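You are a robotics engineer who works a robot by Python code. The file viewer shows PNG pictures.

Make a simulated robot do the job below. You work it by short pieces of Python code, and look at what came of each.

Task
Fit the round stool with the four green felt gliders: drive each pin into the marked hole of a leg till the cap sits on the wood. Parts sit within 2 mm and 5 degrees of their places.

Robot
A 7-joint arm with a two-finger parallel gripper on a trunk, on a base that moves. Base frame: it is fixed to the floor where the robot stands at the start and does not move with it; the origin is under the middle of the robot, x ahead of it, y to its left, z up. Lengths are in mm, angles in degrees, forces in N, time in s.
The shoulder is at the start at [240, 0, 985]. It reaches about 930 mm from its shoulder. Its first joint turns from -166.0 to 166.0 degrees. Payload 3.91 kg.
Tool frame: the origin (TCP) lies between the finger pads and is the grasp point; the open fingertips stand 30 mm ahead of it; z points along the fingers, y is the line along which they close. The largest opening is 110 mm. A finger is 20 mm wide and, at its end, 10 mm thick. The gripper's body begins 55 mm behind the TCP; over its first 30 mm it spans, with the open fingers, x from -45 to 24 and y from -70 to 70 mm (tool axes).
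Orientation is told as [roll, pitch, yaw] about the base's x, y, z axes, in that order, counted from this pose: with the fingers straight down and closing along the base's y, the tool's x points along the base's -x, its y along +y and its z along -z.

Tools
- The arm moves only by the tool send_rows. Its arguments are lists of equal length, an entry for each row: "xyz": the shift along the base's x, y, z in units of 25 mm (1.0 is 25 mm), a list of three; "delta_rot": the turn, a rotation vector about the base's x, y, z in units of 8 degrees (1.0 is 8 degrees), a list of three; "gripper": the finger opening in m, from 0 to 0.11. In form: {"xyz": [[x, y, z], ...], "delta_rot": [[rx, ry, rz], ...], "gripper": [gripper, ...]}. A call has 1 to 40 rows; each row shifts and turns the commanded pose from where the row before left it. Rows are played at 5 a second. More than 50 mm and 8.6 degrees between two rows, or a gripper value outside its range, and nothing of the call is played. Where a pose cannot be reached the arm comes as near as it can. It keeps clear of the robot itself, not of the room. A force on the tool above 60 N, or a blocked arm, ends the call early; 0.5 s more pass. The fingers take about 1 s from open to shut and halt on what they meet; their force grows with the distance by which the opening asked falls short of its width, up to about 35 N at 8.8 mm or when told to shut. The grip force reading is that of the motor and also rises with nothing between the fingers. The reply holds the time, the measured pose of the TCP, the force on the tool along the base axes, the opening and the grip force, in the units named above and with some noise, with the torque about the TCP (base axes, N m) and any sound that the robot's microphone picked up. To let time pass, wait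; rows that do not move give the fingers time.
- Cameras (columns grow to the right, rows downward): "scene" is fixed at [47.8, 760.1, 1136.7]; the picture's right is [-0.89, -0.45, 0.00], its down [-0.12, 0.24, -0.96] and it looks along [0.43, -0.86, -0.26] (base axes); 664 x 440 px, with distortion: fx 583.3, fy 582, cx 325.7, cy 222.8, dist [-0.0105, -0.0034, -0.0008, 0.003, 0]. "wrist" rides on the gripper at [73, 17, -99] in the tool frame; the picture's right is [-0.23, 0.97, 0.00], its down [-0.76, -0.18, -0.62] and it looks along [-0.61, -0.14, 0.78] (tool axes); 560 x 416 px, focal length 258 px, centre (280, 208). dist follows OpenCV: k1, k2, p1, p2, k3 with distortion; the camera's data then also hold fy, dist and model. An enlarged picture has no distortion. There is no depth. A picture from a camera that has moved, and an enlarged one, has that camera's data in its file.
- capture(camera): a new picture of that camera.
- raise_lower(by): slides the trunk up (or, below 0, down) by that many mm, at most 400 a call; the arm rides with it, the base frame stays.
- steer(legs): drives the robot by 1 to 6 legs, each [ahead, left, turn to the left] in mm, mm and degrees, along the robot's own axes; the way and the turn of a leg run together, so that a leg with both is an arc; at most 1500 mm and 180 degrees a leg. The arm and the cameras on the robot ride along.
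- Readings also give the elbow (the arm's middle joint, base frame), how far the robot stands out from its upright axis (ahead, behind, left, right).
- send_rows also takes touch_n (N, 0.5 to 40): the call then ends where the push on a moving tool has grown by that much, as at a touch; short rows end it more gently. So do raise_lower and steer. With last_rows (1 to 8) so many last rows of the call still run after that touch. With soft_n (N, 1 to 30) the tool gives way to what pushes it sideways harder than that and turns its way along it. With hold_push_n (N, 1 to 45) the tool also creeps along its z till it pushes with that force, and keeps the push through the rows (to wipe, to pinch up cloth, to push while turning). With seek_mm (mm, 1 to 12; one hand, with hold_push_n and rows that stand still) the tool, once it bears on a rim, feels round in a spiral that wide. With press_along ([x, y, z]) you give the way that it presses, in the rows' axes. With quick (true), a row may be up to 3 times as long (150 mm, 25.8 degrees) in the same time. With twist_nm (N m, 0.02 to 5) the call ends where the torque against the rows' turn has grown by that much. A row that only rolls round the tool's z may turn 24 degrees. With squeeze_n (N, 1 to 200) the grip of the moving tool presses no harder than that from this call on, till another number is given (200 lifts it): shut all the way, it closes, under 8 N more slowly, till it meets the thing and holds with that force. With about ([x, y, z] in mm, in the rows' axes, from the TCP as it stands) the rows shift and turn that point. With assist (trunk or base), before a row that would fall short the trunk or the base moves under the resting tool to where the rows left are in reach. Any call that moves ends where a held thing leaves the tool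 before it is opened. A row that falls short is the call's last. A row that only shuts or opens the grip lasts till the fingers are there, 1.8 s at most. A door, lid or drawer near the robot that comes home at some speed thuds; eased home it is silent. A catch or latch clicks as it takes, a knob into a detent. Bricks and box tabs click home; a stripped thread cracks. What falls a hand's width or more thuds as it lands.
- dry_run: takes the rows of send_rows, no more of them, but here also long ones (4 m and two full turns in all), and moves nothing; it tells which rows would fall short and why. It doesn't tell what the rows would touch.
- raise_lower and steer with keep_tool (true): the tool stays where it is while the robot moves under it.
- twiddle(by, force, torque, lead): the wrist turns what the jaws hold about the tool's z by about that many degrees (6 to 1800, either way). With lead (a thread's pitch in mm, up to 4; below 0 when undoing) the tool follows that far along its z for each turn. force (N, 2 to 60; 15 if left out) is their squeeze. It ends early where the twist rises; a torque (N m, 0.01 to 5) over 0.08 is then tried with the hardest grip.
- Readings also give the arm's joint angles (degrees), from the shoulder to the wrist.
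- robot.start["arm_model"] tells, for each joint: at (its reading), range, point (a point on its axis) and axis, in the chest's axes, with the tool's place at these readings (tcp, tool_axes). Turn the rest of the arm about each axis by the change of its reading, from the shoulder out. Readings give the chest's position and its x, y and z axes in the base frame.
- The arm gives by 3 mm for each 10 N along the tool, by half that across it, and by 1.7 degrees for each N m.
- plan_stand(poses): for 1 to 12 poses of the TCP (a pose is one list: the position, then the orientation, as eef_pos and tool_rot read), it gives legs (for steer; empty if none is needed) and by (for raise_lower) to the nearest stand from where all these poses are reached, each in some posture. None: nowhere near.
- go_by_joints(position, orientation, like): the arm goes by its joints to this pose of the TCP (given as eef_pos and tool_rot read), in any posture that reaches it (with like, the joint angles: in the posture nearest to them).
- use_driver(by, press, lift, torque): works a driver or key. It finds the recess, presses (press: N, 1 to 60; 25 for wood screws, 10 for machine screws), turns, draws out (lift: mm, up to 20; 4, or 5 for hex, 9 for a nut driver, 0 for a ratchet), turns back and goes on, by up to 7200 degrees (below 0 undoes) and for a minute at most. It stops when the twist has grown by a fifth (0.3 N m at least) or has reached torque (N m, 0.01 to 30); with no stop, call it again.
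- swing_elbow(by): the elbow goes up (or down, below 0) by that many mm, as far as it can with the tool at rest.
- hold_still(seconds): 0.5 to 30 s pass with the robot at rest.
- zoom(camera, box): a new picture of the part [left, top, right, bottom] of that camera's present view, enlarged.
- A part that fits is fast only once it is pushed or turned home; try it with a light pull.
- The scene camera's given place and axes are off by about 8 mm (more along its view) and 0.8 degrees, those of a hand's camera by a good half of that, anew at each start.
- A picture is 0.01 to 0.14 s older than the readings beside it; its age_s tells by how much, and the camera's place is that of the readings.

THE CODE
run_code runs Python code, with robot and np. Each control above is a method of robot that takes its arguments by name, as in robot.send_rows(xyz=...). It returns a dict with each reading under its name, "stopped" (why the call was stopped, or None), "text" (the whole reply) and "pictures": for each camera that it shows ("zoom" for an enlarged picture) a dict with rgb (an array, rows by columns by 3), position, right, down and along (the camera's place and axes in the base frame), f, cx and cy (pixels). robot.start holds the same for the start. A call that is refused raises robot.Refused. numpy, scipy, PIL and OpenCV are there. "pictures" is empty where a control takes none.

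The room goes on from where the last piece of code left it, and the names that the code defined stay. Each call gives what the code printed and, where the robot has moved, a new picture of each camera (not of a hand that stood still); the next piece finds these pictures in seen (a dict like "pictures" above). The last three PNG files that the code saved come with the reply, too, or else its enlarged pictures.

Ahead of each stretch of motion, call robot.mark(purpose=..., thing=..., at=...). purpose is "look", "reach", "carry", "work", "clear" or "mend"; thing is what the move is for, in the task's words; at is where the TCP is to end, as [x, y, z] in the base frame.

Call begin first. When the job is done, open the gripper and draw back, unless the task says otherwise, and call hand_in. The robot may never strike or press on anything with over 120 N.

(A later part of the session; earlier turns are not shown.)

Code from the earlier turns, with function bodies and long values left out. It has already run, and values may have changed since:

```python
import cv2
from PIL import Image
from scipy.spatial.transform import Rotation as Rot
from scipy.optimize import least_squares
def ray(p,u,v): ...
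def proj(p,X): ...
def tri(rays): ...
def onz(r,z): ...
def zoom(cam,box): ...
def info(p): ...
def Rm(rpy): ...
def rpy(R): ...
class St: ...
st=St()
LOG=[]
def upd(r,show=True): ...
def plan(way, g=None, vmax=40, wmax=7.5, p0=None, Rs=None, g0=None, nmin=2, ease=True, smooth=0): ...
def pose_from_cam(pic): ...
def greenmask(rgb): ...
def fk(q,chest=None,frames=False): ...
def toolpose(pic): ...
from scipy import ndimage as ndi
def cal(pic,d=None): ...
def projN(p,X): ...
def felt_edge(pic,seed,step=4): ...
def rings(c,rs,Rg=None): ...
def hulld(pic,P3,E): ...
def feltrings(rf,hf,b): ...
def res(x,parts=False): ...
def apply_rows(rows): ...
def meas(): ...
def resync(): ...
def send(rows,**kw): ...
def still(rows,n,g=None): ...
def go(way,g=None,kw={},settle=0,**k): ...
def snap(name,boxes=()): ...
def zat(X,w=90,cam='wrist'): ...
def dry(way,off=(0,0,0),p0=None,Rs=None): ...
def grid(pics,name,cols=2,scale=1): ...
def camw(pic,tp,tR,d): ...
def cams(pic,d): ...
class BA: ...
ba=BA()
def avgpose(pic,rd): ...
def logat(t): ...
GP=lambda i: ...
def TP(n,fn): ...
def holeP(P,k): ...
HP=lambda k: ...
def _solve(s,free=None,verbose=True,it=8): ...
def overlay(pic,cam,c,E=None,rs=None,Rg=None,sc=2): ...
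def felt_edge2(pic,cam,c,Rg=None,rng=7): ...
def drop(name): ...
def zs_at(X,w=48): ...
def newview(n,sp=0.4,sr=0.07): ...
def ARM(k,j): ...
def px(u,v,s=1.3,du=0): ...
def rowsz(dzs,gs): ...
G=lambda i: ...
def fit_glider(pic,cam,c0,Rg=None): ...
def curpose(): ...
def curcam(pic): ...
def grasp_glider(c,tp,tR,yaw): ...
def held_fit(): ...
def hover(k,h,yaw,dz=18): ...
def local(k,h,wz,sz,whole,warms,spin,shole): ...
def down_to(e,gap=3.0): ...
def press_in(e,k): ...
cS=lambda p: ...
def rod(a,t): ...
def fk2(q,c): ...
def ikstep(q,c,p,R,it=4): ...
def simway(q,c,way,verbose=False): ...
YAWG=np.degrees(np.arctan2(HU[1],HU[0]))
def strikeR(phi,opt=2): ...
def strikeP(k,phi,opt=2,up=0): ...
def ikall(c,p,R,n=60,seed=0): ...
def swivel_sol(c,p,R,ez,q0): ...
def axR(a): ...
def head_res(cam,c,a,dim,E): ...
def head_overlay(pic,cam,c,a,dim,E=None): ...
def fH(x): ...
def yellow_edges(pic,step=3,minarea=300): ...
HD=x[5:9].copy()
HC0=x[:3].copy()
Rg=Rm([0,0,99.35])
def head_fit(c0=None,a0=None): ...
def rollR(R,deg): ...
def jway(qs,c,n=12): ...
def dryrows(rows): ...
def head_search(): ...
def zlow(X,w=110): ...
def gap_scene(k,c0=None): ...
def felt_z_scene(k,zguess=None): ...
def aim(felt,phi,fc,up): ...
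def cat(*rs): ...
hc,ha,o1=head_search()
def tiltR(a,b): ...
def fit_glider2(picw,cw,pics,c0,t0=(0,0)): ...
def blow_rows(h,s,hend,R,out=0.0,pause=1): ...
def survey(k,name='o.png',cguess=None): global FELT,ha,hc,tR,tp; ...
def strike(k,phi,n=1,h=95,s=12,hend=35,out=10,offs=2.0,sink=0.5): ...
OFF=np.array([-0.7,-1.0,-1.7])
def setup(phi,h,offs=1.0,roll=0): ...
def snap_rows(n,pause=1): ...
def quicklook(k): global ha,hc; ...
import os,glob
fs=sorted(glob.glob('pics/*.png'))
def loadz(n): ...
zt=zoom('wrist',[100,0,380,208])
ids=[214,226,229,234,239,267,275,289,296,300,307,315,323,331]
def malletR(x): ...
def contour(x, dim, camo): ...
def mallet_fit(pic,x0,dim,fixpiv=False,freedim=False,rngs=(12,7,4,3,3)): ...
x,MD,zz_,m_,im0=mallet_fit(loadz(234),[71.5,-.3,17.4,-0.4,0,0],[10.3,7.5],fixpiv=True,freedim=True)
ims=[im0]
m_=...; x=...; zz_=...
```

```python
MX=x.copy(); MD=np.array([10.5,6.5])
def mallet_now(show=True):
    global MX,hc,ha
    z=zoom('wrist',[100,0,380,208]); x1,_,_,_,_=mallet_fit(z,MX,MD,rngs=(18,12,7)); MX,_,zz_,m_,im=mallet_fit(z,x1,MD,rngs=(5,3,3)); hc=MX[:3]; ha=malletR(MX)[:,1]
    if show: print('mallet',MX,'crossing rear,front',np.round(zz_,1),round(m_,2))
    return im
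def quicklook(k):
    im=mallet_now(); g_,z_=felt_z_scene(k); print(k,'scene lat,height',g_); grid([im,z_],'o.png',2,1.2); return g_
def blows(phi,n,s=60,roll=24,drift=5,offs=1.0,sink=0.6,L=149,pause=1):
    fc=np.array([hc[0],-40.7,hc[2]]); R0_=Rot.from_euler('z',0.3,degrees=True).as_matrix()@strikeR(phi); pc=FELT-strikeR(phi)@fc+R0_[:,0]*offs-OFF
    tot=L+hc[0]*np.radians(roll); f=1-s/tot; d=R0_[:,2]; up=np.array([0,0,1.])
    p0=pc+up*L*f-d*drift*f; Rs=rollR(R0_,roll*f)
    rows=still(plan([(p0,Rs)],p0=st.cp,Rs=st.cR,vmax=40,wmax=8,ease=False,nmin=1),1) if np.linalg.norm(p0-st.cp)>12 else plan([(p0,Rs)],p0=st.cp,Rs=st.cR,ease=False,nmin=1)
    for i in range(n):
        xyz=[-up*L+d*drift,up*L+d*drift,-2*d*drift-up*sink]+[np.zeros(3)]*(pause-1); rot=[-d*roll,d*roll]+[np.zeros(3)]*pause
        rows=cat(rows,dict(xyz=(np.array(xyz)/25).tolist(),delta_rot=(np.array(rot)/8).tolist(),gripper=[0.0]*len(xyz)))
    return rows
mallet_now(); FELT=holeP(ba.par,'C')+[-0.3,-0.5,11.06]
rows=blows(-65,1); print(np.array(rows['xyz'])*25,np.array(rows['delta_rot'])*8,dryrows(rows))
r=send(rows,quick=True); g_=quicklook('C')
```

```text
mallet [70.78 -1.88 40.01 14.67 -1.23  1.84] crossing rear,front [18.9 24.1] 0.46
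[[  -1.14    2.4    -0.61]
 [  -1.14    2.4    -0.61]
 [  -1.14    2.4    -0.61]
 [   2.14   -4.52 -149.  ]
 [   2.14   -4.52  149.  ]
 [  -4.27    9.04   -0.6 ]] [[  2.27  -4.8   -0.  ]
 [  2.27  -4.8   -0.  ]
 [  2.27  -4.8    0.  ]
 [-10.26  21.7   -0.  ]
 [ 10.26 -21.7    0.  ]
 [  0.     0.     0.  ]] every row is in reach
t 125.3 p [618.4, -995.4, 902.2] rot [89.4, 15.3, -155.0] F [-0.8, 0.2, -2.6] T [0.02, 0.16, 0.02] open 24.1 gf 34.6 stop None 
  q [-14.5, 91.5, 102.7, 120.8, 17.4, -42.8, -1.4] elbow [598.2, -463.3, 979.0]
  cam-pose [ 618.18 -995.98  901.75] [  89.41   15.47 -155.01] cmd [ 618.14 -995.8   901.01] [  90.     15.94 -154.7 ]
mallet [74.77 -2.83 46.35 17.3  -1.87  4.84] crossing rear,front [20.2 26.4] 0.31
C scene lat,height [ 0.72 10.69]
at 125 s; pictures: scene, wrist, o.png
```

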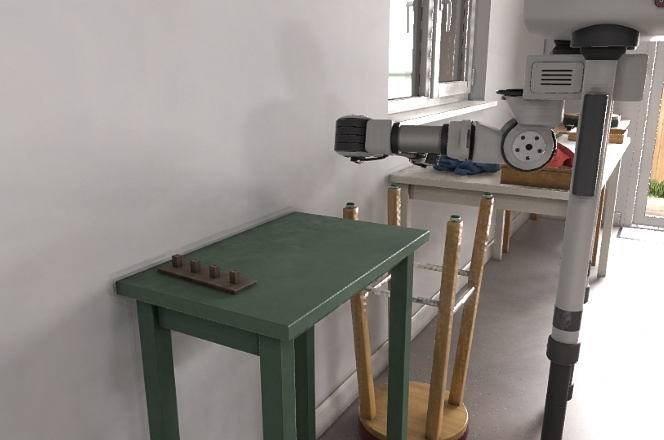

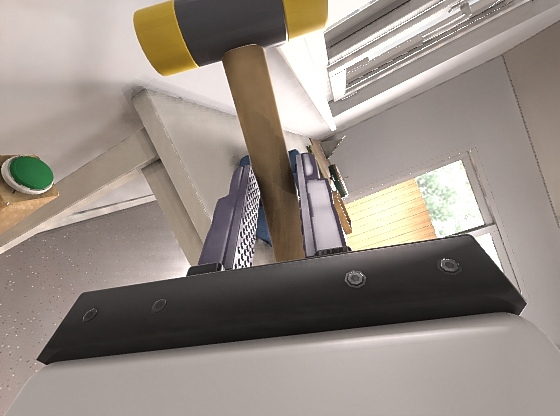

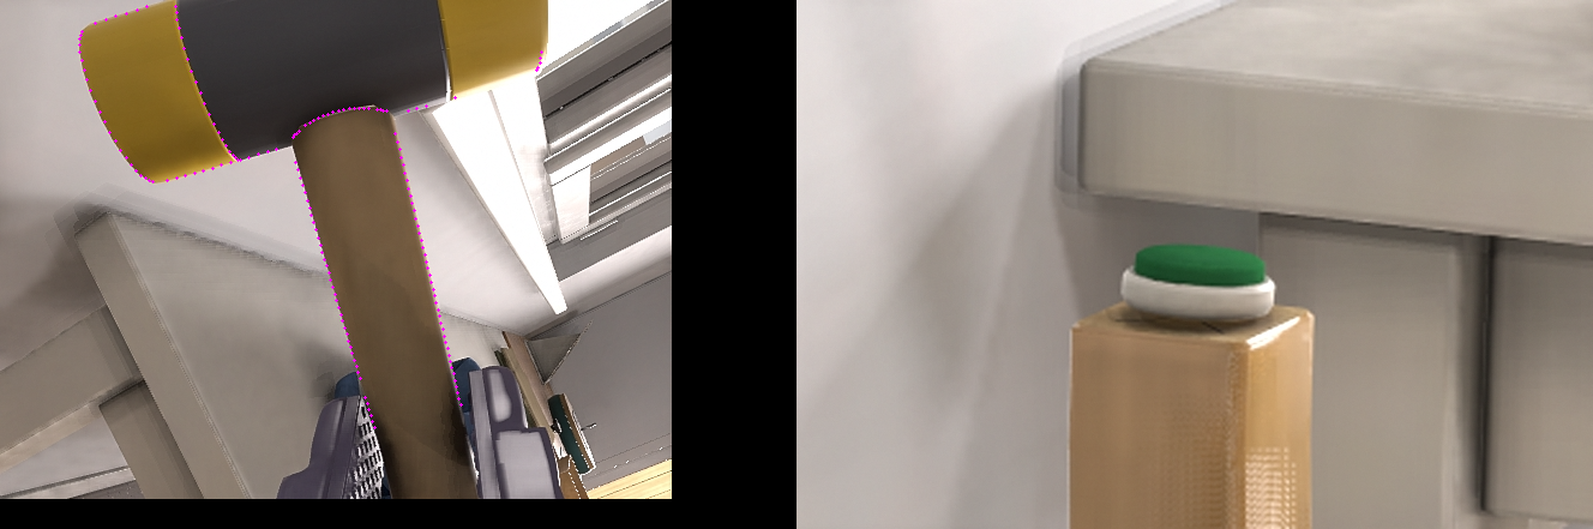

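```python
q0=np.array(st.last['joint angles']); c=np.array(st.last['chest position'])
# pivot point (rear pad edge) ends 88 mm from the head's original place
dpv=np.hypot(MX[0]+10,MX[2]-20); print(dpv)
def lay_pose(th,lift=0):
    # tool pose (pointing down) with the head on the table and the handle inclined by th
    a=np.radians(th); head=HC0+Rg[:,0]*(-13.5*a)*1.0+[0,0,lift]
    return head-Rg@np.array([-10+dpv*np.cos(a),0,20+dpv*np.sin(a)])
pU=lay_pose(57,35); print(pU,lay_pose(0))
q1,ps=swivel_sol(c,pU,Rg,1095,[-85.7,109.6,78.4,117.8,67.3,90.6,46.5]); print(q1)
qm=(q0+q1)/2+[0,6,0,0,0,0,-25]
way=jway([q0,qm,q1],c,6)
for p_,R_ in way: print(p_.round(),'g',(R_.T@[0,0,-1]).round(2),'head z',(p_+R_@[38,0,94])[2].round(),(p_+R_@[75,0,46])[2].round(),'tail',(p_+R_@[-165,0,-28]).round())
rows=plan(way,p0=st.cp,Rs=st.cR,vmax=36,wmax=6.5,smooth=10); print(len(rows['xyz']),dryrows(rows))
```

```text
88.77549589015639
[ 610.83 -357.17  901.46] [ 606.44 -330.53  792.01]
[-86.93 107.84  79.85 119.1   69.56  89.86  46.9 ]
[ 632. -976.  926.] g [-0.36 -0.93 -0.01] head z 941.0 953.0 tail [  478. -1002.   867.]
[ 644. -947.  942.] g [-0.46 -0.89  0.02] head z 958.0 975.0 tail [ 494. -957.  867.]
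[ 653. -913.  949.] g [-0.55 -0.83  0.08] head z 962.0 987.0 tail [ 511. -905.  860.]
[ 661. -873.  949.] g [-0.63 -0.76  0.19] head z 955.0 987.0 tail [ 529. -845.  850.]
[ 669. -828.  942.] g [-0.67 -0.67  0.32] head z 937.0 978.0 tail [ 545. -779.  840.]
[ 676. -775.  932.] g [-0.67 -0.57  0.47] head z 913.0 960.0 tail [ 559. -706.  834.]
[ 680. -716.  917.] g [-0.69 -0.39  0.6 ] head z 887.0 942.0 tail [ 584. -620.  820.]
[ 681. -651.  905.] g [-0.64 -0.23  0.73] head z 861.0 919.0 tail [ 603. -530.  819.]
[ 676. -580.  895.] g [-0.53 -0.09  0.84] head z 836.0 896.0 tail [ 615. -438.  831.]
[ 664. -506.  891.] g [-0.38 -0.    0.93] head z 818.0 876.0 tail [ 616. -350.  854.]
[ 642. -431.  892.] g [-0.19  0.03  0.98] head z 807.0 862.0 tail [ 606. -267.  888.]
[ 611. -357.  901.] g [-0. -0.  1.] head z 807.0 855.0 tail [ 584. -194.  929.]
23 every row is in reach
at 125 s; pictures: scene, wrist
```

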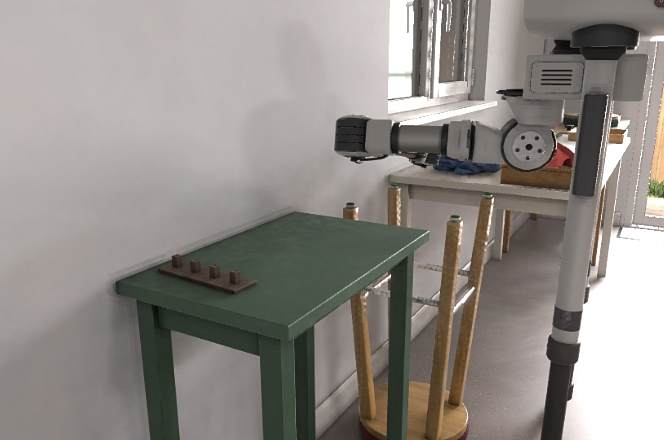

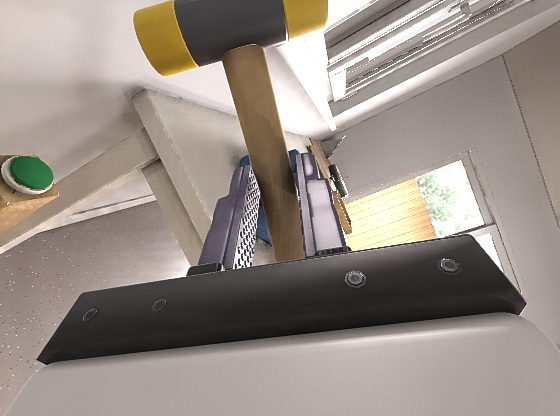

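```python
pV=pU+[15,-45,8]; Rv=Rm([0,0,YAWG+75]); qv,_=swivel_sol(c,pV,Rv,1100,q1+[0,0,0,0,0,0,-75]); print(qv)
qs=[q0]
for t in np.linspace(0,1,9)[1:]:
    q=q0+(qv-q0)*t; q[1]+=5*np.sin(np.pi*t); q[5]=q0[5]+(qv[5]-q0[5])*t**1.15
    if t<0.99:
        cand=np.arange(-150,40,1.); best=None
        for a in cand:
            q[6]=a; g=fk2(q,c)[1].T@[0,0,-1]; 
            if g[1]<0:
                e_=abs(g[0]-0.15*np.hypot(g[0],g[1]))
                if best is None or e_<best[0]: best=(e_,a)
        q[6]=best[1]
    qs.append(q.copy())
qs[-1][6]=(qs[-2][6]+q1[6])/2-18
qs.append(q1); print(np.array(qs).round())
way=jway(qs,c,2)
for p_,R_ in way: print(p_.round(),'g',(R_.T@[0,0,-1]).round(2),'head',(p_+R_@[38,0,94]).round(),(p_+R_@[75,0,46])[2].round(),'tail',(p_+R_@[-165,0,-28]).round())
rows=plan(way,p0=st.cp,Rs=st.cR,vmax=36,wmax=7,smooth=12); print(len(rows['xyz']),dryrows(rows))
```

```text
[-80.54 108.6   78.97 118.98  68.48  90.24 -34.74]
[[-14.  92. 103. 121.  17. -43.  -1.]
 [-23.  96. 100. 121.  24. -31. -35.]
 [-31.  99.  97. 120.  30. -16. -45.]
 [-39. 103.  94. 120.  37.   0. -54.]
 [-48. 105.  91. 120.  43.  17. -62.]
 [-56. 107.  88. 120.  49.  35. -67.]
 [-64. 108.  85. 119.  56.  53. -70.]
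 [-72. 108.  82. 119.  62.  71. -72.]
 [-81. 109.  79. 119.  68.  90. -31.]
 [-87. 108.  80. 119.  70.  90.  47.]]
[ 632. -982.  925.] g [-0.05 -1.   -0.02] head [  704. -1054.   929.] 930.0 tail [  470. -1020.   916.]
[ 646. -963.  945.] g [ 0.16 -0.99 -0.03] head [  714. -1038.   942.] 934.0 tail [ 483. -993.  970.]
[ 654. -943.  957.] g [ 0.16 -0.99 -0.02] head [  717. -1022.   953.] 946.0 tail [ 490. -965.  983.]
[ 660. -922.  966.] g [ 0.15 -0.99  0.02] head [  720. -1003.   958.] 953.0 tail [ 495. -936.  992.]
[ 664. -898.  968.] g [ 0.15 -0.99  0.09] head [ 720. -981.  954.] 953.0 tail [ 499. -906.  995.]
[ 668. -871.  966.] g [ 0.14 -0.98  0.17] head [ 722. -954.  945.] 948.0 tail [ 504. -876.  995.]
[ 672. -840.  960.] g [ 0.14 -0.95  0.27] head [ 723. -923.  929.] 937.0 tail [ 507. -845.  991.]
[ 675. -806.  951.] g [ 0.15 -0.91  0.38] head [ 725. -885.  910.] 923.0 tail [ 512. -814.  986.]
[ 678. -768.  940.] g [ 0.13 -0.86  0.49] head [ 727. -840.  889.] 908.0 tail [ 515. -779.  976.]
[ 680. -725.  929.] g [ 0.12 -0.79  0.6 ] head [ 729. -789.  868.] 892.0 tail [ 518. -744.  966.]
[ 680. -678.  918.] g [ 0.1  -0.69  0.71] head [ 728. -732.  847.] 878.0 tail [ 519. -705.  955.]
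[ 678. -627.  910.] g [ 0.09 -0.58  0.81] head [ 726. -668.  830.] 866.0 tail [ 519. -664.  946.]
[ 672. -572.  903.] g [ 0.07 -0.45  0.89] head [ 718. -600.  817.] 857.0 tail [ 516. -621.  939.]
[ 662. -516.  901.] g [ 0.05 -0.31  0.95] head [ 706. -528.  810.] 854.0 tail [ 511. -578.  935.]
[ 647. -459.  903.] g [-0.04 -0.16  0.99] head [ 690. -468.  811.] 860.0 tail [ 482. -477.  924.]
[ 626. -402.  909.] g [-0.  0.  1.] head [ 663. -409.  815.] 863.0 tail [ 463. -374.  937.]
[ 619. -379.  905.] g [-0.  0.  1.] head [ 646. -406.  811.] 859.0 tail [ 503. -262.  933.]
[ 611. -357.  901.] g [-0. -0.  1.] head [ 617. -395.  807.] 855.0 tail [ 584. -194.  929.]
35 every row is in reach
at 125 s; pictures: scene, wrist
```

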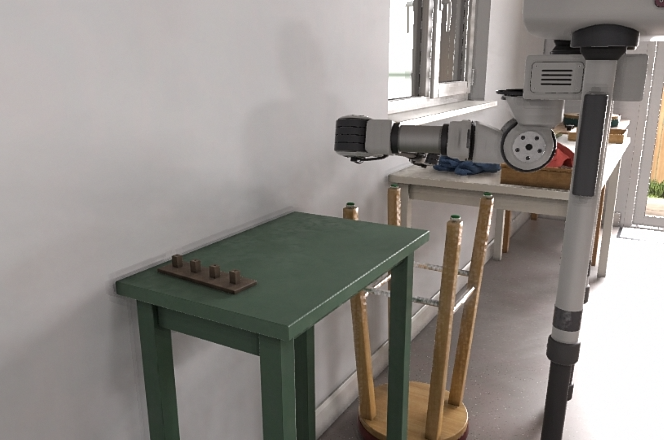

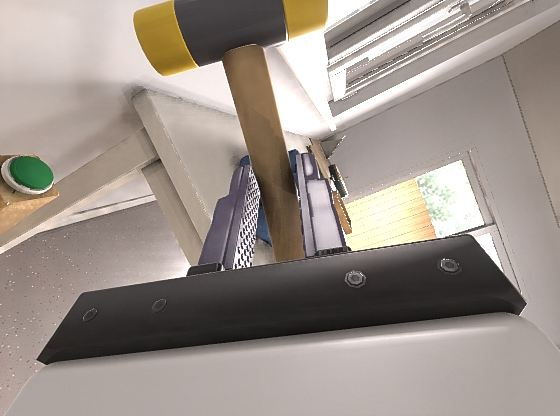

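```python
robot.mark(purpose='mend',thing='mallet',at=lay_pose(0).tolist())
r=send(still(rows,1)); print(r['text'])
hc,ha,o1=head_search(); tp,tR=curpose(); print('head world',tp+tR@hc)
grid([o1,zoom('scene',[245,110,425,245])],'o.png',2,1.3)
```

```text
t 133.5 p [609.0, -357.2, 902.2] rot [-0.2, -0.2, 99.6] F [0.2, -0.4, -2.9] T [0.04, 0.0, -0.02] open 21.6 gf 34.6 stop None 
  q [-85.2, 100.5, 75.9, 119.8, 74.2, 96.8, 43.8] elbow [300.3, -173.9, 1055.9]
  cam-pose [ 609.02 -357.8   900.52] [-0.16 -0.29 99.63] cmd [ 610.83 -357.17  901.46] [ 0.   -0.   99.35]
time: 133.5
eef_pos: [609.0, -357.2, 902.2]
tool_rot: [-0.2, -0.2, 99.6]
contact_force: [0.2, -0.4, -2.9]
torque: [0.04, 0.0, -0.02]
opening: 21.6
gripper_force: 34.6
joint angles: [-85.2, 100.5, 75.9, 119.8, 74.2, 96.8, 43.8]
elbow: [300.3, -173.9, 1055.9]
joints allow a turn about the tool's z of: [130.0, -100.0]
trunk travel left (down, up): [-497.0, 185.0]
robot x, y, heading: [0.5, -516.8, 0.2]
stands out: [669.0, 340.0, 420.0, 340.0]
chest position: [140.2, -522.1, 981.2]
chest axes: [[1.0, 0.0043, -0.0002], [-0.0043, 1.0, -0.0001], [0.0002, 0.0001, 1.0]]
head in tool [ 35.4   -1.1   94.71 -22.5    3.56] med 1.61 278
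head in tool [ 35.21  -1.69  97.05 -21.92   4.13] med 1.66 326
pivot angle 60.5 dist 91.9
head world [ 616.78 -391.48  804.17]
at 134 s; pictures: scene, wrist, o.png
```

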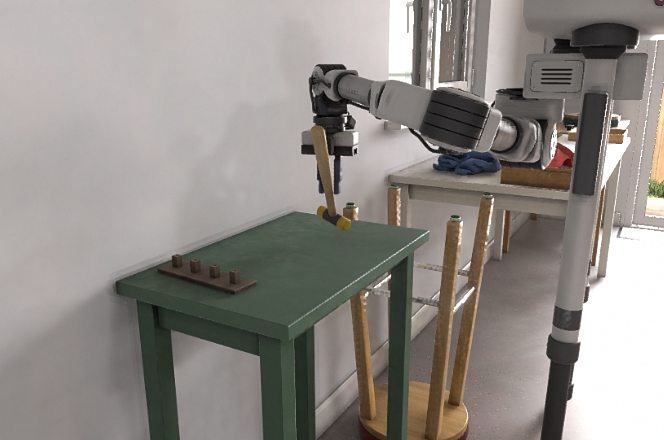

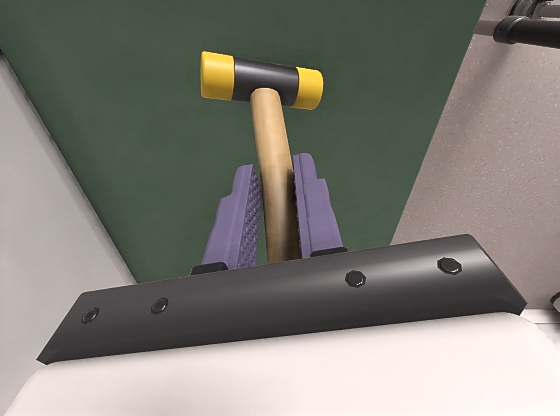

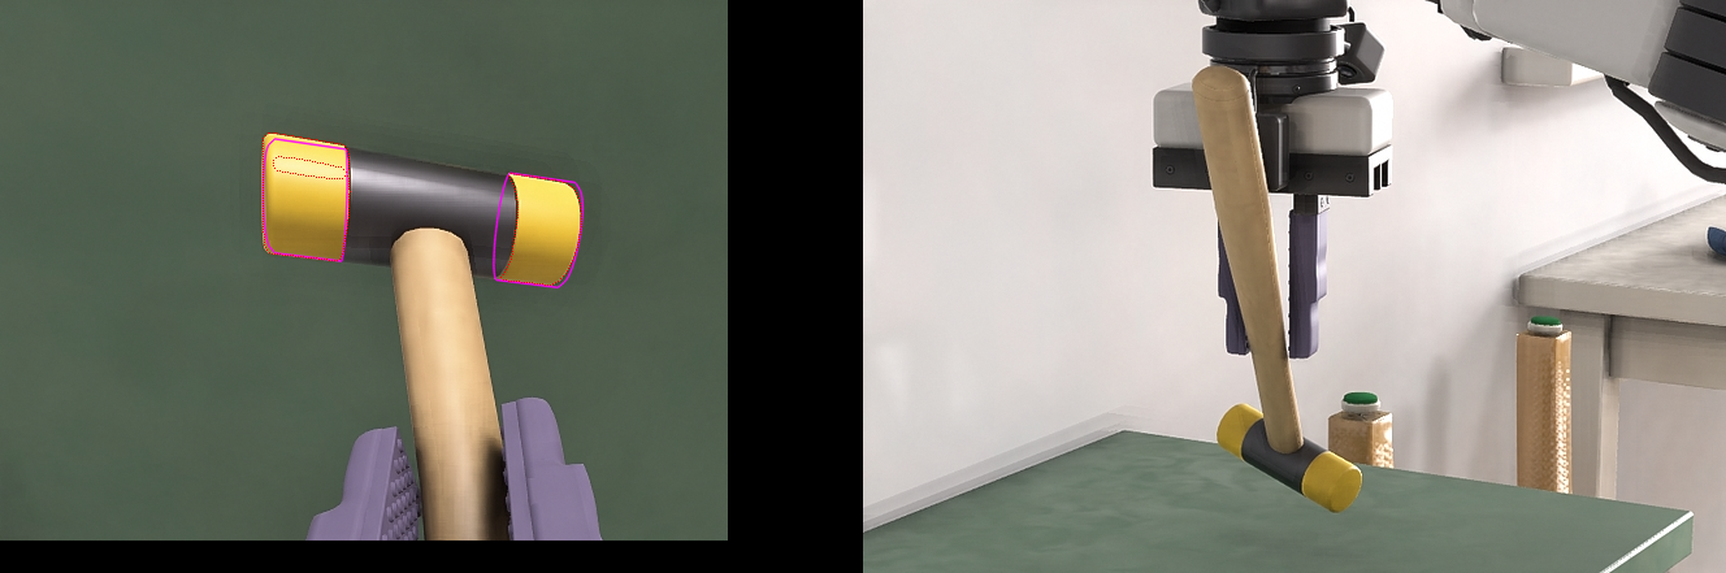

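```python
z=zoom('wrist',[100,0,380,208]); x=np.array([35,-1.5,96,59,0,25.])
print(malletR(x)[:,1])
x,_,_,_,_=mallet_fit(z,x,MD,rngs=(18,12,7)); x,_,zz_,m_,im=mallet_fit(z,x,MD,rngs=(5,3,3)); print(x,zz_,m_)
sz=zoom('scene',[245,110,425,245]); o,d=ray(cS(sz),(1220-863.2)/1.3,84/1.3); ts=np.linspace(900,1400,2001); pts=o+ts[:,None]*d; i=np.abs((pts-tp)@tR[:,1]).argmin(); tl=tR.T@(pts[i]-tp); u=(tl-x[:3])/np.linalg.norm(tl-x[:3]); print(tl,np.linalg.norm(tl-x[:3]),np.degrees(np.arctan2(-u[2],-u[0])),x[:3]+u*(-10-x[0])/u[0])
grid([im],'o.png',1,1.3)
```

```text
[-0.36  0.91  0.22]
[35.8  -1.79 95.31 61.44 -1.81 27.67] (np.float64(14.05082978453136), np.float64(49.53990098348588)) 0.2739823739826585
[ -85.36   -0.02 -113.57] 241.4855809103812 59.88488260484851 [-10.    -1.12  16.36]
at 134 s; pictures: o.png
```

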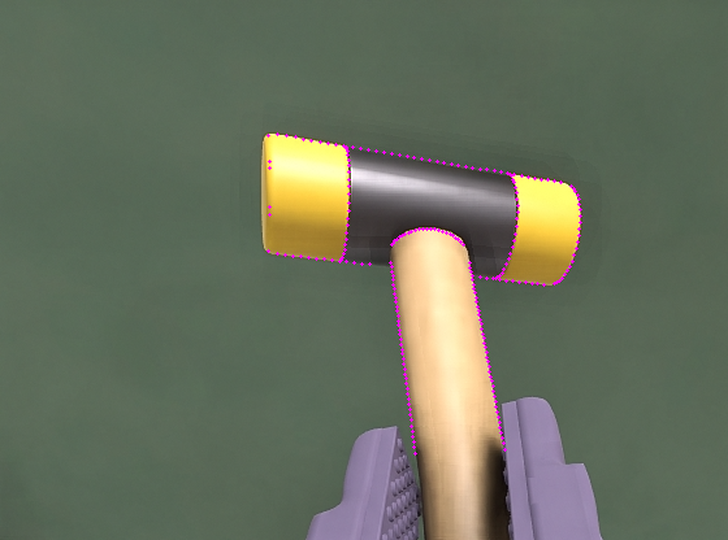

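```python
dpv=91.5; TZ=758.6
def lay_pose(th,lift=0):
    a=np.radians(th); sr=np.sin(np.radians(27.7))*np.cos(a); head=HC0+Rg[:,0]*(-11*a)+Rg[:,1]*5; head[2]=TZ+40*sr+13.5*np.sqrt(1-sr*sr)+lift
    return head-Rg@np.array([-10+dpv*np.cos(a),0,16+dpv*np.sin(a)])
oc=st.cp-tp
way=[(lay_pose(th)+oc,None) for th in (60.5,52,44,36,28,20,12,4)]; print([w[0].round().tolist() for w in way],lay_pose(-4.3))
r=go(way,vmax=14,smooth=8)
grid([zoom('scene',[255,160,405,260])],'o.png',1,1.3)
```

```text
[[609.0, -363.0, 877.0], [607.0, -353.0, 871.0], [606.0, -345.0, 864.0], [605.0, -339.0, 856.0], [604.0, -334.0, 846.0], [603.0, -330.0, 836.0], [603.0, -328.0, 824.0], [603.0, -328.0, 812.0]] [ 601.24 -329.73  798.24]
t 135.8 p [600.8, -329.0, 812.8] rot [0.1, -0.1, 99.6] F [-1.1, 0.7, 0.8] T [-0.14, 0.14, -0.07] open 21.2 gf 35.1 stop None 
  q [-89.1, 94.0, 86.4, 122.0, 84.7, 91.0, 47.5] elbow [280.1, -164.3, 1008.4]
  cam-pose [ 601.12 -329.71  811.49] [ 0.05 -0.08 99.64] cmd [ 602.79 -327.79  811.6 ] [ 0.   -0.   99.35]
at 136 s; pictures: scene, wrist, o.png
```

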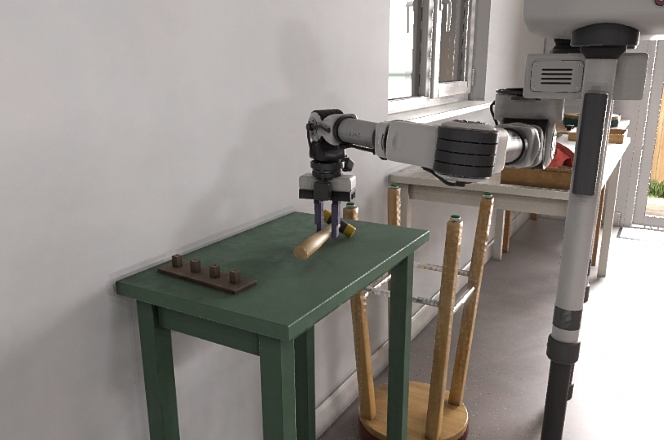

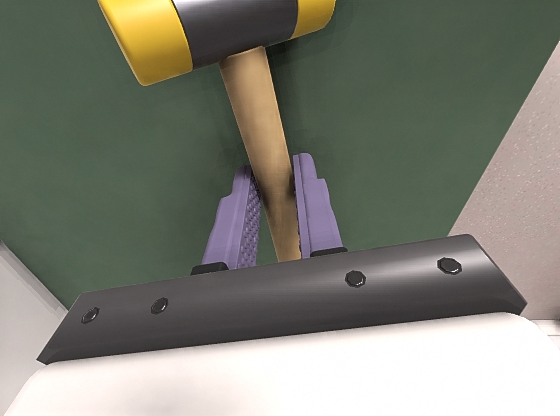

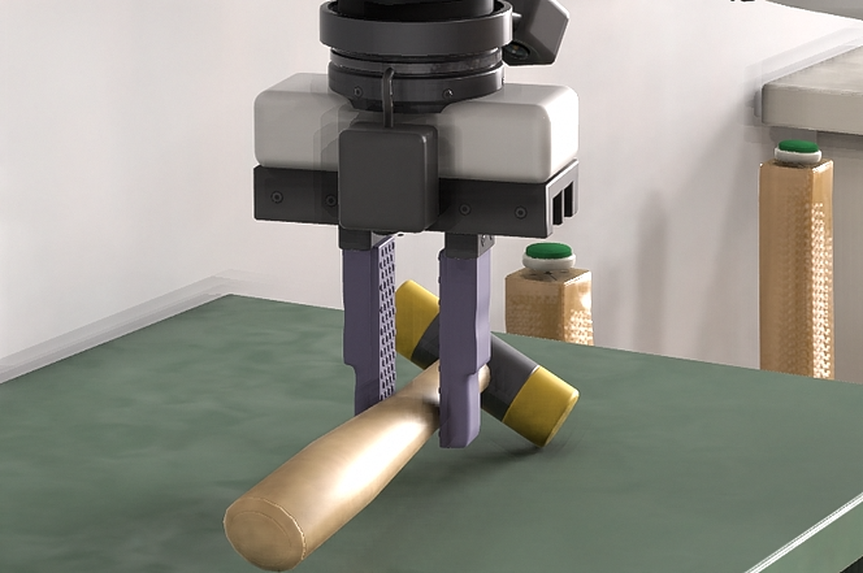

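```python
r=send(rowsz([-3,-3,-3,-2.5,-2,-2,-1.5],[0.0]*7),touch_n=4)
sz1=zoom('scene',[255,180,405,280])
grid([sz1],'o.png',1,1.3)
```

```text
t 137.3 p [599.9, -327.6, 804.1] rot [0.3, -0.1, 99.6] F [0.6, -0.2, -2.4] T [0.04, 0.0, 0.04] open 21.4 gf 35.2 stop stopped in row 5: the force on the tool changed by as much as was asked; the commanded pose now lies on the row's line, as far along as the tool got 
  q [-89.1, 93.5, 87.5, 121.9, 85.7, 90.5, 47.8] elbow [280.7, -164.7, 1002.8]
  cam-pose [ 601.13 -329.06  802.37] [ 0.16 -0.01 99.58] cmd [ 601.13 -329.06  802.37] [ 0.16 -0.01 99.58]
at 137 s; pictures: scene, wrist, o.png
```

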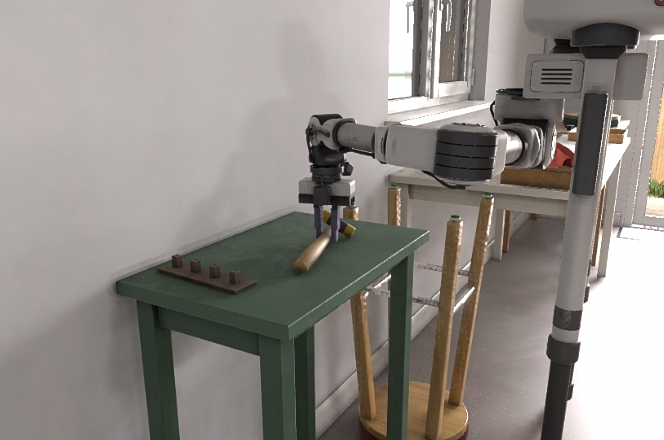

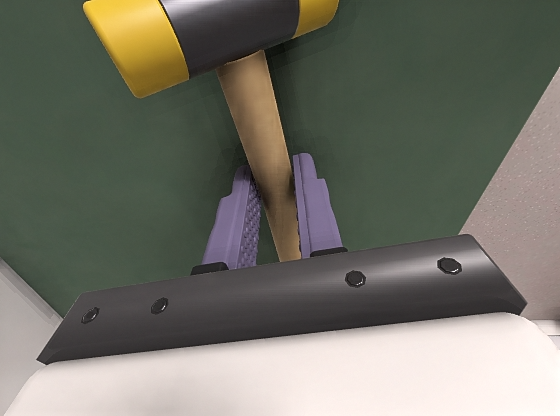

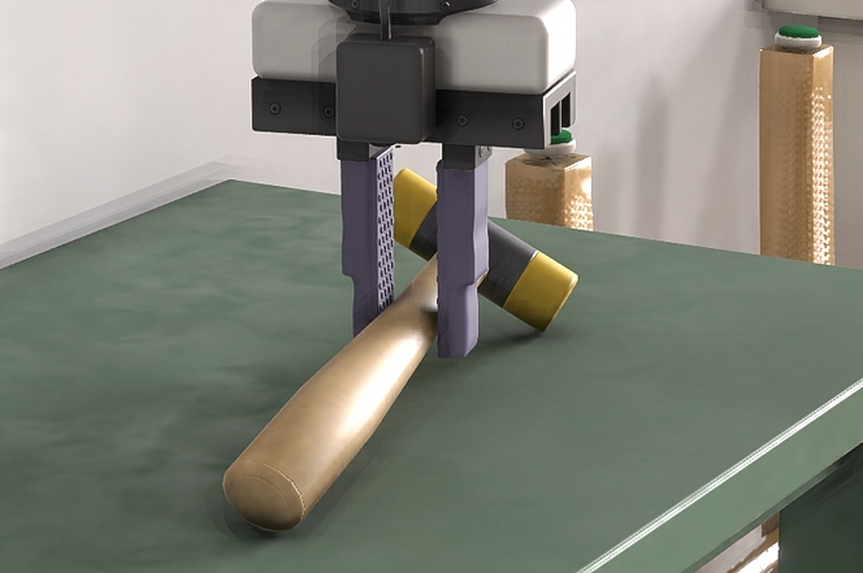

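```python
r=send(rowsz([0,0,0,0],[0.024,0.030,0.040,0.052]))
z=zoom('wrist',[100,0,380,208]); tp,tR=curpose()
grid([z,zoom('scene',[255,180,405,280])],'o.png',2,1.3)
```

```text
t 138.6 p [599.7, -327.8, 804.4] rot [-0.2, -0.1, 99.5] F [0.1, 0.5, -0.3] T [-0.01, -0.01, 0.01] open 52.4 gf 0.1 stop None 
  q [-89.3, 93.5, 87.5, 122.3, 86.1, 90.2, 47.6] elbow [278.6, -163.8, 1003.2]
  cam-pose [ 600.14 -329.55  803.22] [-0.25 -0.19 99.62] cmd [ 601.13 -329.06  802.37] [ 0.16 -0.01 99.58]
at 139 s; pictures: scene, wrist, o.png
```

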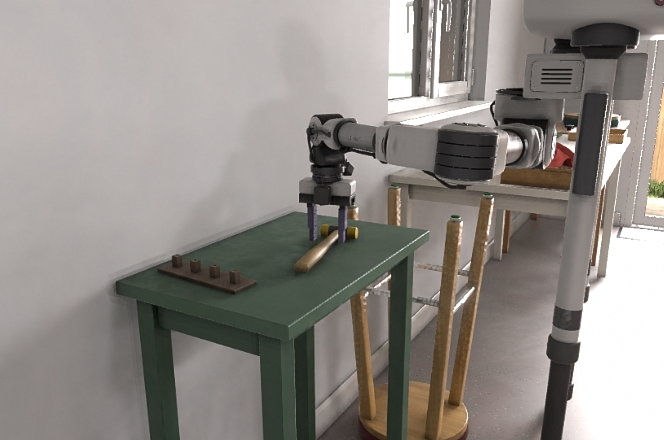

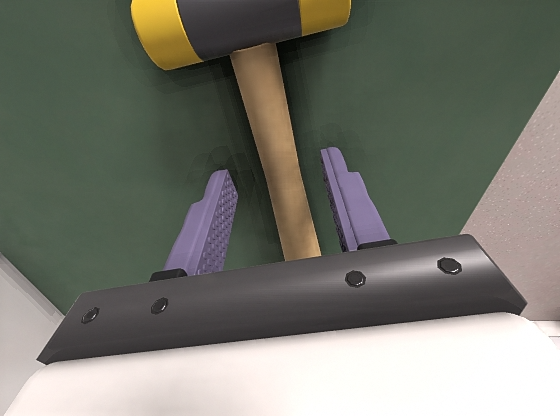

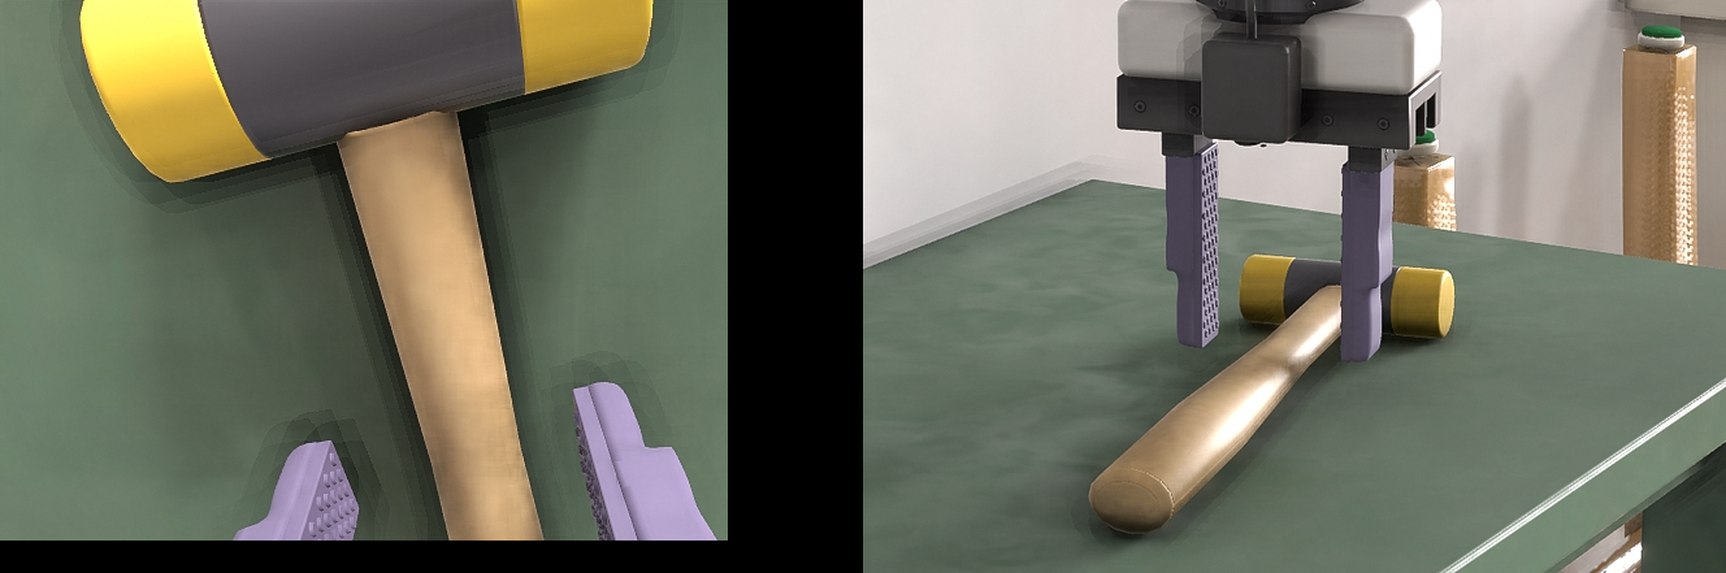

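```python
x,_,_,_,_=mallet_fit(z,[80,5,31,0,2,0],MD,fixpiv=True,rngs=(25,14,7)); x,_,zz_,m_,im=mallet_fit(z,x,MD,fixpiv=True,rngs=(5,3,3)); print(x,m_)
ss=[]
for l in LOG:
    if 110.5<l['time']<125.5:
        R_=Rm(l['tool_rot']); T_=R_.T@np.array(l['torque']); ss.append([-T_[2]/2.68*1000,T_[0]/2.68*1000])
print('com in tool x,z',np.mean(ss,0),len(ss))
hw=tp+tR@x[:3]; Rw=tR@malletR(x); yawm=np.degrees(np.arctan2(-Rw[1,0],-Rw[0,0])); print(hw,yawm)
DG=31.; Rg2=Rm([0,0,yawm]); Pg2=hw-Rg2@np.array([DG,0,17.9]); Pg2[2]=0.5*Pg2[2]+0.5*790.3; d=Pg2-tp; dR=Rg2@tR.T; print(Pg2,d)
robot.mark(purpose='mend',thing='mallet',at=Pg2.tolist())
r=go([(st.cp+d*[0.8,0.8,0.3],dR@st.cR),(st.cp+d,None)],g=0.04,vmax=14,smooth=10,settle=2)
MX=np.array([31,0,18,0,0,0.]); im=mallet_now(); grid([im,zoom('scene',[285,190,375,250])],'o.png',2,1.3)
```

```text
[77.33  4.58 30.85 -0.    0.79 -0.53] 0.22959500915889972
com in tool x,z [41.26 30.12] 8
[ 608.36 -405.59  772.74] 98.7716863587281
[ 603.63 -374.96  790.47] [  3.71 -46.28 -13.34]
t 140.5 p [603.9, -374.8, 789.6] rot [0.2, -0.1, 98.5] F [0.2, -0.1, 0.6] T [-0.01, -0.04, 0.01] open 40.5 gf 0.0 stop None 
  q [-84.5, 93.0, 89.2, 125.4, 87.0, 89.1, 40.8] elbow [306.8, -166.2, 1001.8]
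  cam-pose [ 603.71 -374.66  789.69] [ 0.18 -0.19 98.53] cmd [ 604.84 -375.34  789.04] [ 0.39  0.13 98.8 ]
mallet [30.89 -1.09 17.65  0.17 -0.18  0.17] crossing rear,front [17.5 17.6] 0.24
at 141 s; pictures: scene, wrist, o.png
```

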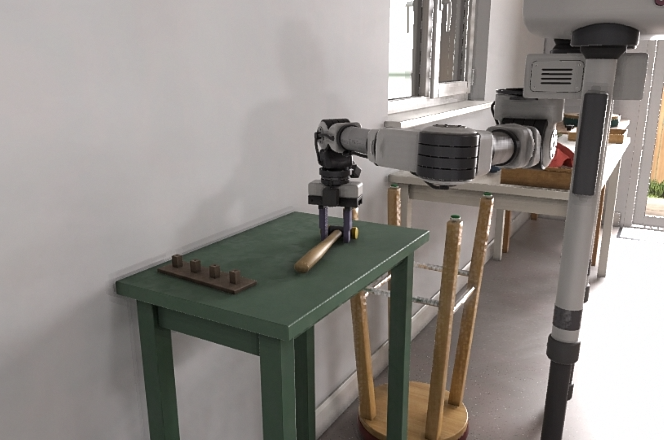

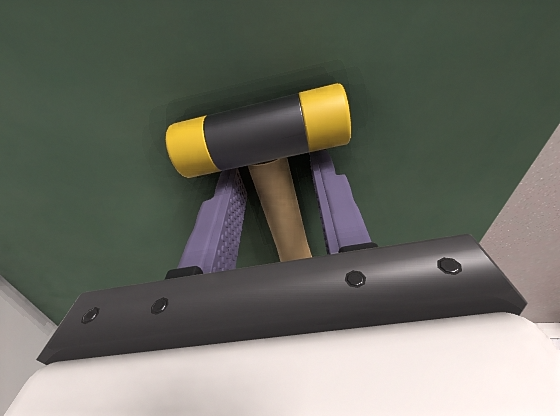

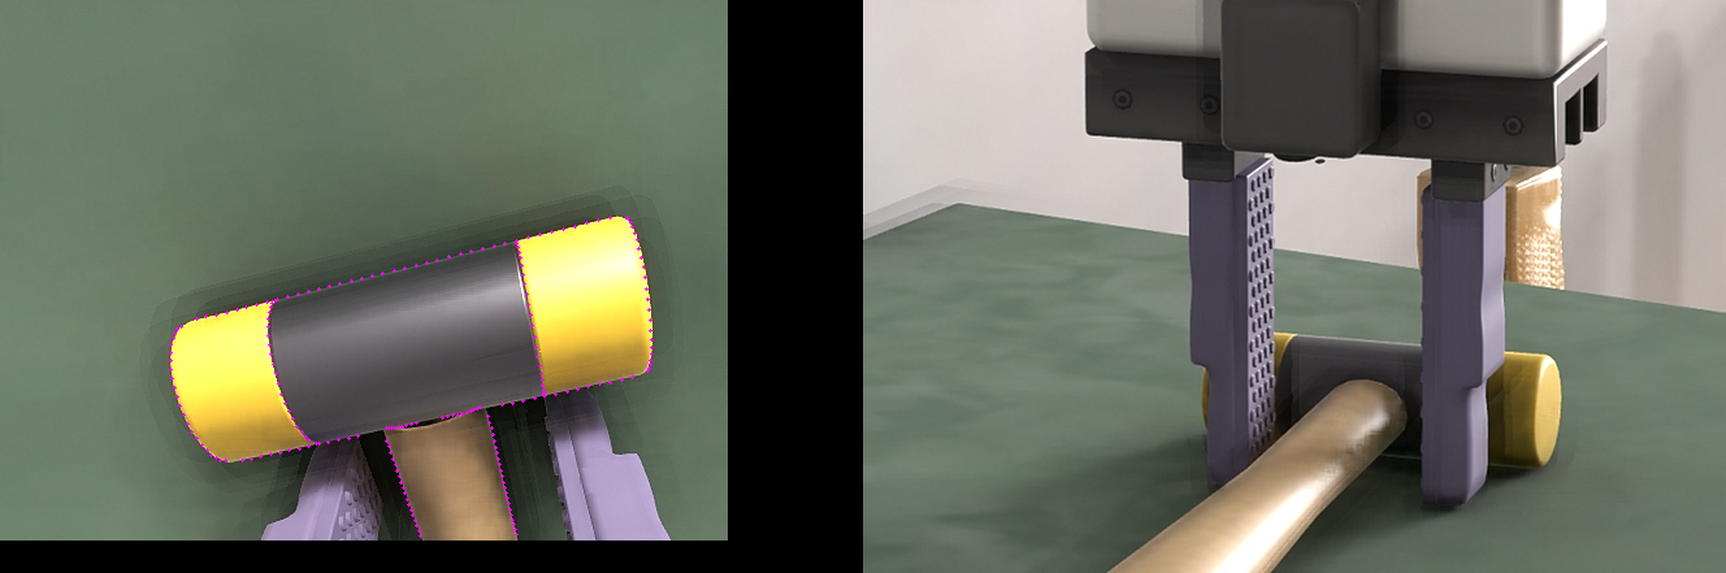

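```python
dd=Rg2@np.array([2.4,-0.8,0])+[0,0,0.3]
r=send(dict(xyz=[(dd/25).tolist(),[0,0,0]],delta_rot=[[0,0,0]]*2,gripper=[0.04,0.0])); mallet_now()
robot.mark(purpose='carry',thing='mallet',at=[675,-1000,850])
r=go([(st.cp+[0,0,30],None),(st.cp+[10,-25,75],None)],vmax=22,smooth=10)
im=mallet_now(); grid([im,zoom('scene',[260,150,410,250])],'o.png',2,1.3)
```

```text
t 141.8 p [605.1, -375.8, 790.4] rot [0.1, -0.1, 98.5] F [-0.1, 0.3, 0.8] T [0.02, 0.05, 0.0] open 21.6 gf 35.1 stop None 
  q [-84.1, 93.1, 89.2, 125.2, 87.0, 89.1, 40.5] elbow [310.2, -169.6, 997.0]
  cam-pose [ 605.62 -376.26  789.34] [ 0.13 -0.06 98.62] cmd [ 606.   -377.59  789.34] [ 0.39  0.13 98.8 ]
mallet [28.8   0.11 17.72  9.92 -0.21  0.03] crossing rear,front [10.9 14.4] 0.26
t 143.4 p [615.9, -400.8, 866.0] rot [0.2, -0.1, 98.5] F [0.0, 0.3, -2.5] T [0.0, 0.04, 0.06] open 21.6 gf 35.2 stop None 
  q [-80.2, 98.7, 80.1, 123.1, 77.2, 93.6, 37.6] elbow [333.3, -177.3, 1043.2]
  cam-pose [ 616.9 -402.3  865.2] [ 0.21 -0.05 98.61] cmd [ 616.   -402.59  864.34] [ 0.39  0.13 98.8 ]
mallet [28.7   0.07 17.91  9.35 -0.18  0.19] crossing rear,front [11.5 14.8] 0.44
at 143 s; pictures: scene, wrist, o.png
```

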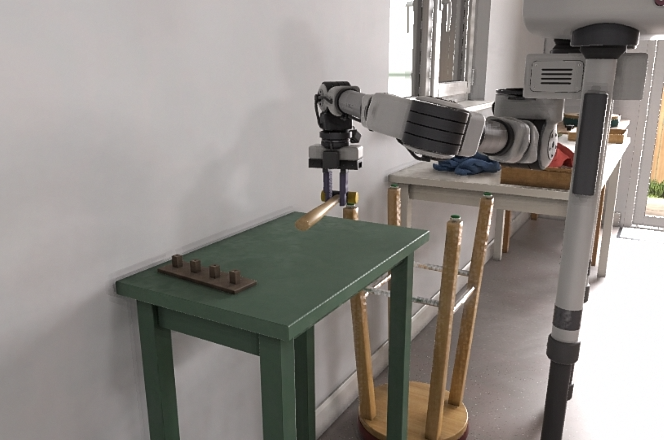

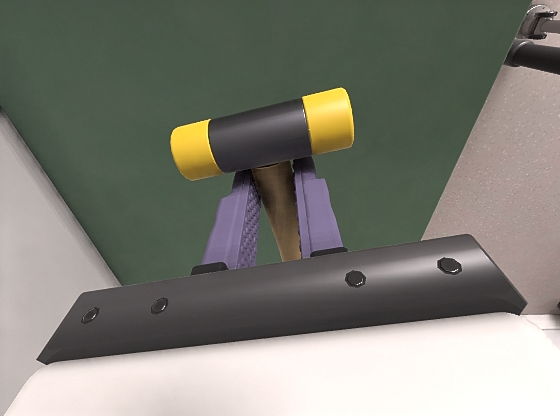

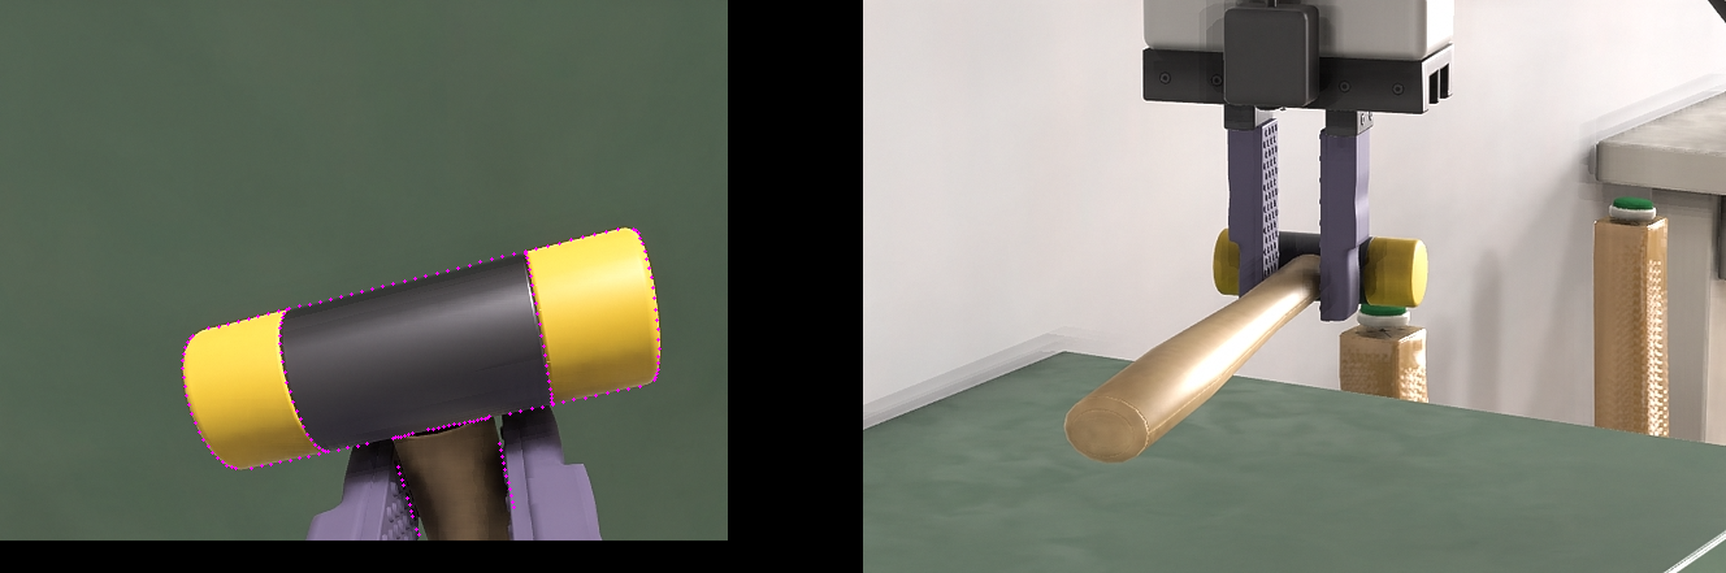

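```python
def mallet_now(show=True):
    global MX,hc,ha
    z=zoom('wrist',[130,50,390,243]); MX[3]=np.degrees(np.arctan2(MX[2]-17.8,MX[0]+10))
    x1,_,_,_,_=mallet_fit(z,MX,MD,fixpiv=True,rngs=(18,12,7)); MX,_,zz_,m_,im=mallet_fit(z,x1,MD,fixpiv=True,rngs=(5,3,3)); hc=MX[:3].copy(); ha=malletR(MX)[:,1]
    if show: print('mallet',MX,round(m_,2))
    return im
mallet_now()
def strike_pose(k,phi,up,height=11.):
    R=strikeR(phi); return holeP(ba.par,k)+[0,0,height+up]-R@np.array([hc[0],-40.7,hc[2]]),R
q0=np.array(st.last['joint angles']); c=np.array(st.last['chest position'])
pS,RS=strike_pose('C',-70,45); q1,ps=swivel_sol(c,pS,RS,1040,[-8,103,115,112,35,-42,-48]); print(q1)
qm=(q0+q1)/2+[0,7,0,0,0,8,-32]
way=jway([q0,qm,q1],c,6); way[-1]=(pS,RS)
for p_,R_ in way: print(p_.round(),'g',(R_.T@[0,0,-1]).round(2),'tail',(p_+R_@[-222,0,18]).round(),'rail',min((p_+R_@[0,sg*70,-55])[2] for sg in(1,-1)).round())
rows=plan(way,p0=st.cp,Rs=st.cR,vmax=40,wmax=7.5,smooth=14); print(len(rows['xyz']),dryrows(rows))
```

```text
mallet [28.75  0.09 17.83  0.16 -0.25  0.08] 0.44
[ -8.23 102.27 120.84 109.07  44.64 -41.39 -55.19]
[ 641. -463.  853.] g [-0.13 -0.01  0.99] tail [ 576. -255.  807.] rail 907.0
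[ 660. -523.  844.] g [-0.24 -0.07  0.97] tail [ 561. -337.  773.] rail 892.0
[ 673. -583.  837.] g [-0.32 -0.18  0.93] tail [ 540. -428.  749.] rail 876.0
[ 681. -642.  833.] g [-0.36 -0.31  0.88] tail [ 517. -524.  738.] rail 860.0
[ 685. -698.  832.] g [-0.34 -0.46  0.82] tail [ 495. -623.  742.] rail 844.0
[ 687. -751.  833.] g [-0.26 -0.61  0.75] tail [ 478. -721.  761.] rail 831.0
[ 687. -810.  835.] g [-0.27 -0.73  0.63] tail [ 476. -801.  765.] rail 818.0
[ 685. -862.  838.] g [-0.24 -0.83  0.5 ] tail [ 472. -876.  776.] rail 807.0
[ 682. -907.  842.] g [-0.2  -0.91  0.36] tail [ 468. -943.  792.] rail 798.0
[ 678. -945.  845.] g [-0.14 -0.96  0.23] tail [  465. -1002.   810.] rail 790.0
[ 673. -975.  846.] g [-0.07 -0.99  0.11] tail [  464. -1052.   828.] rail 783.0
[ 666. -999.  846.] g [ 0. -1.  0.] tail [  464. -1092.   846.] rail 776.0
21 every row is in reach
at 143 s; pictures: scene, wrist, 385_zoom.png
```

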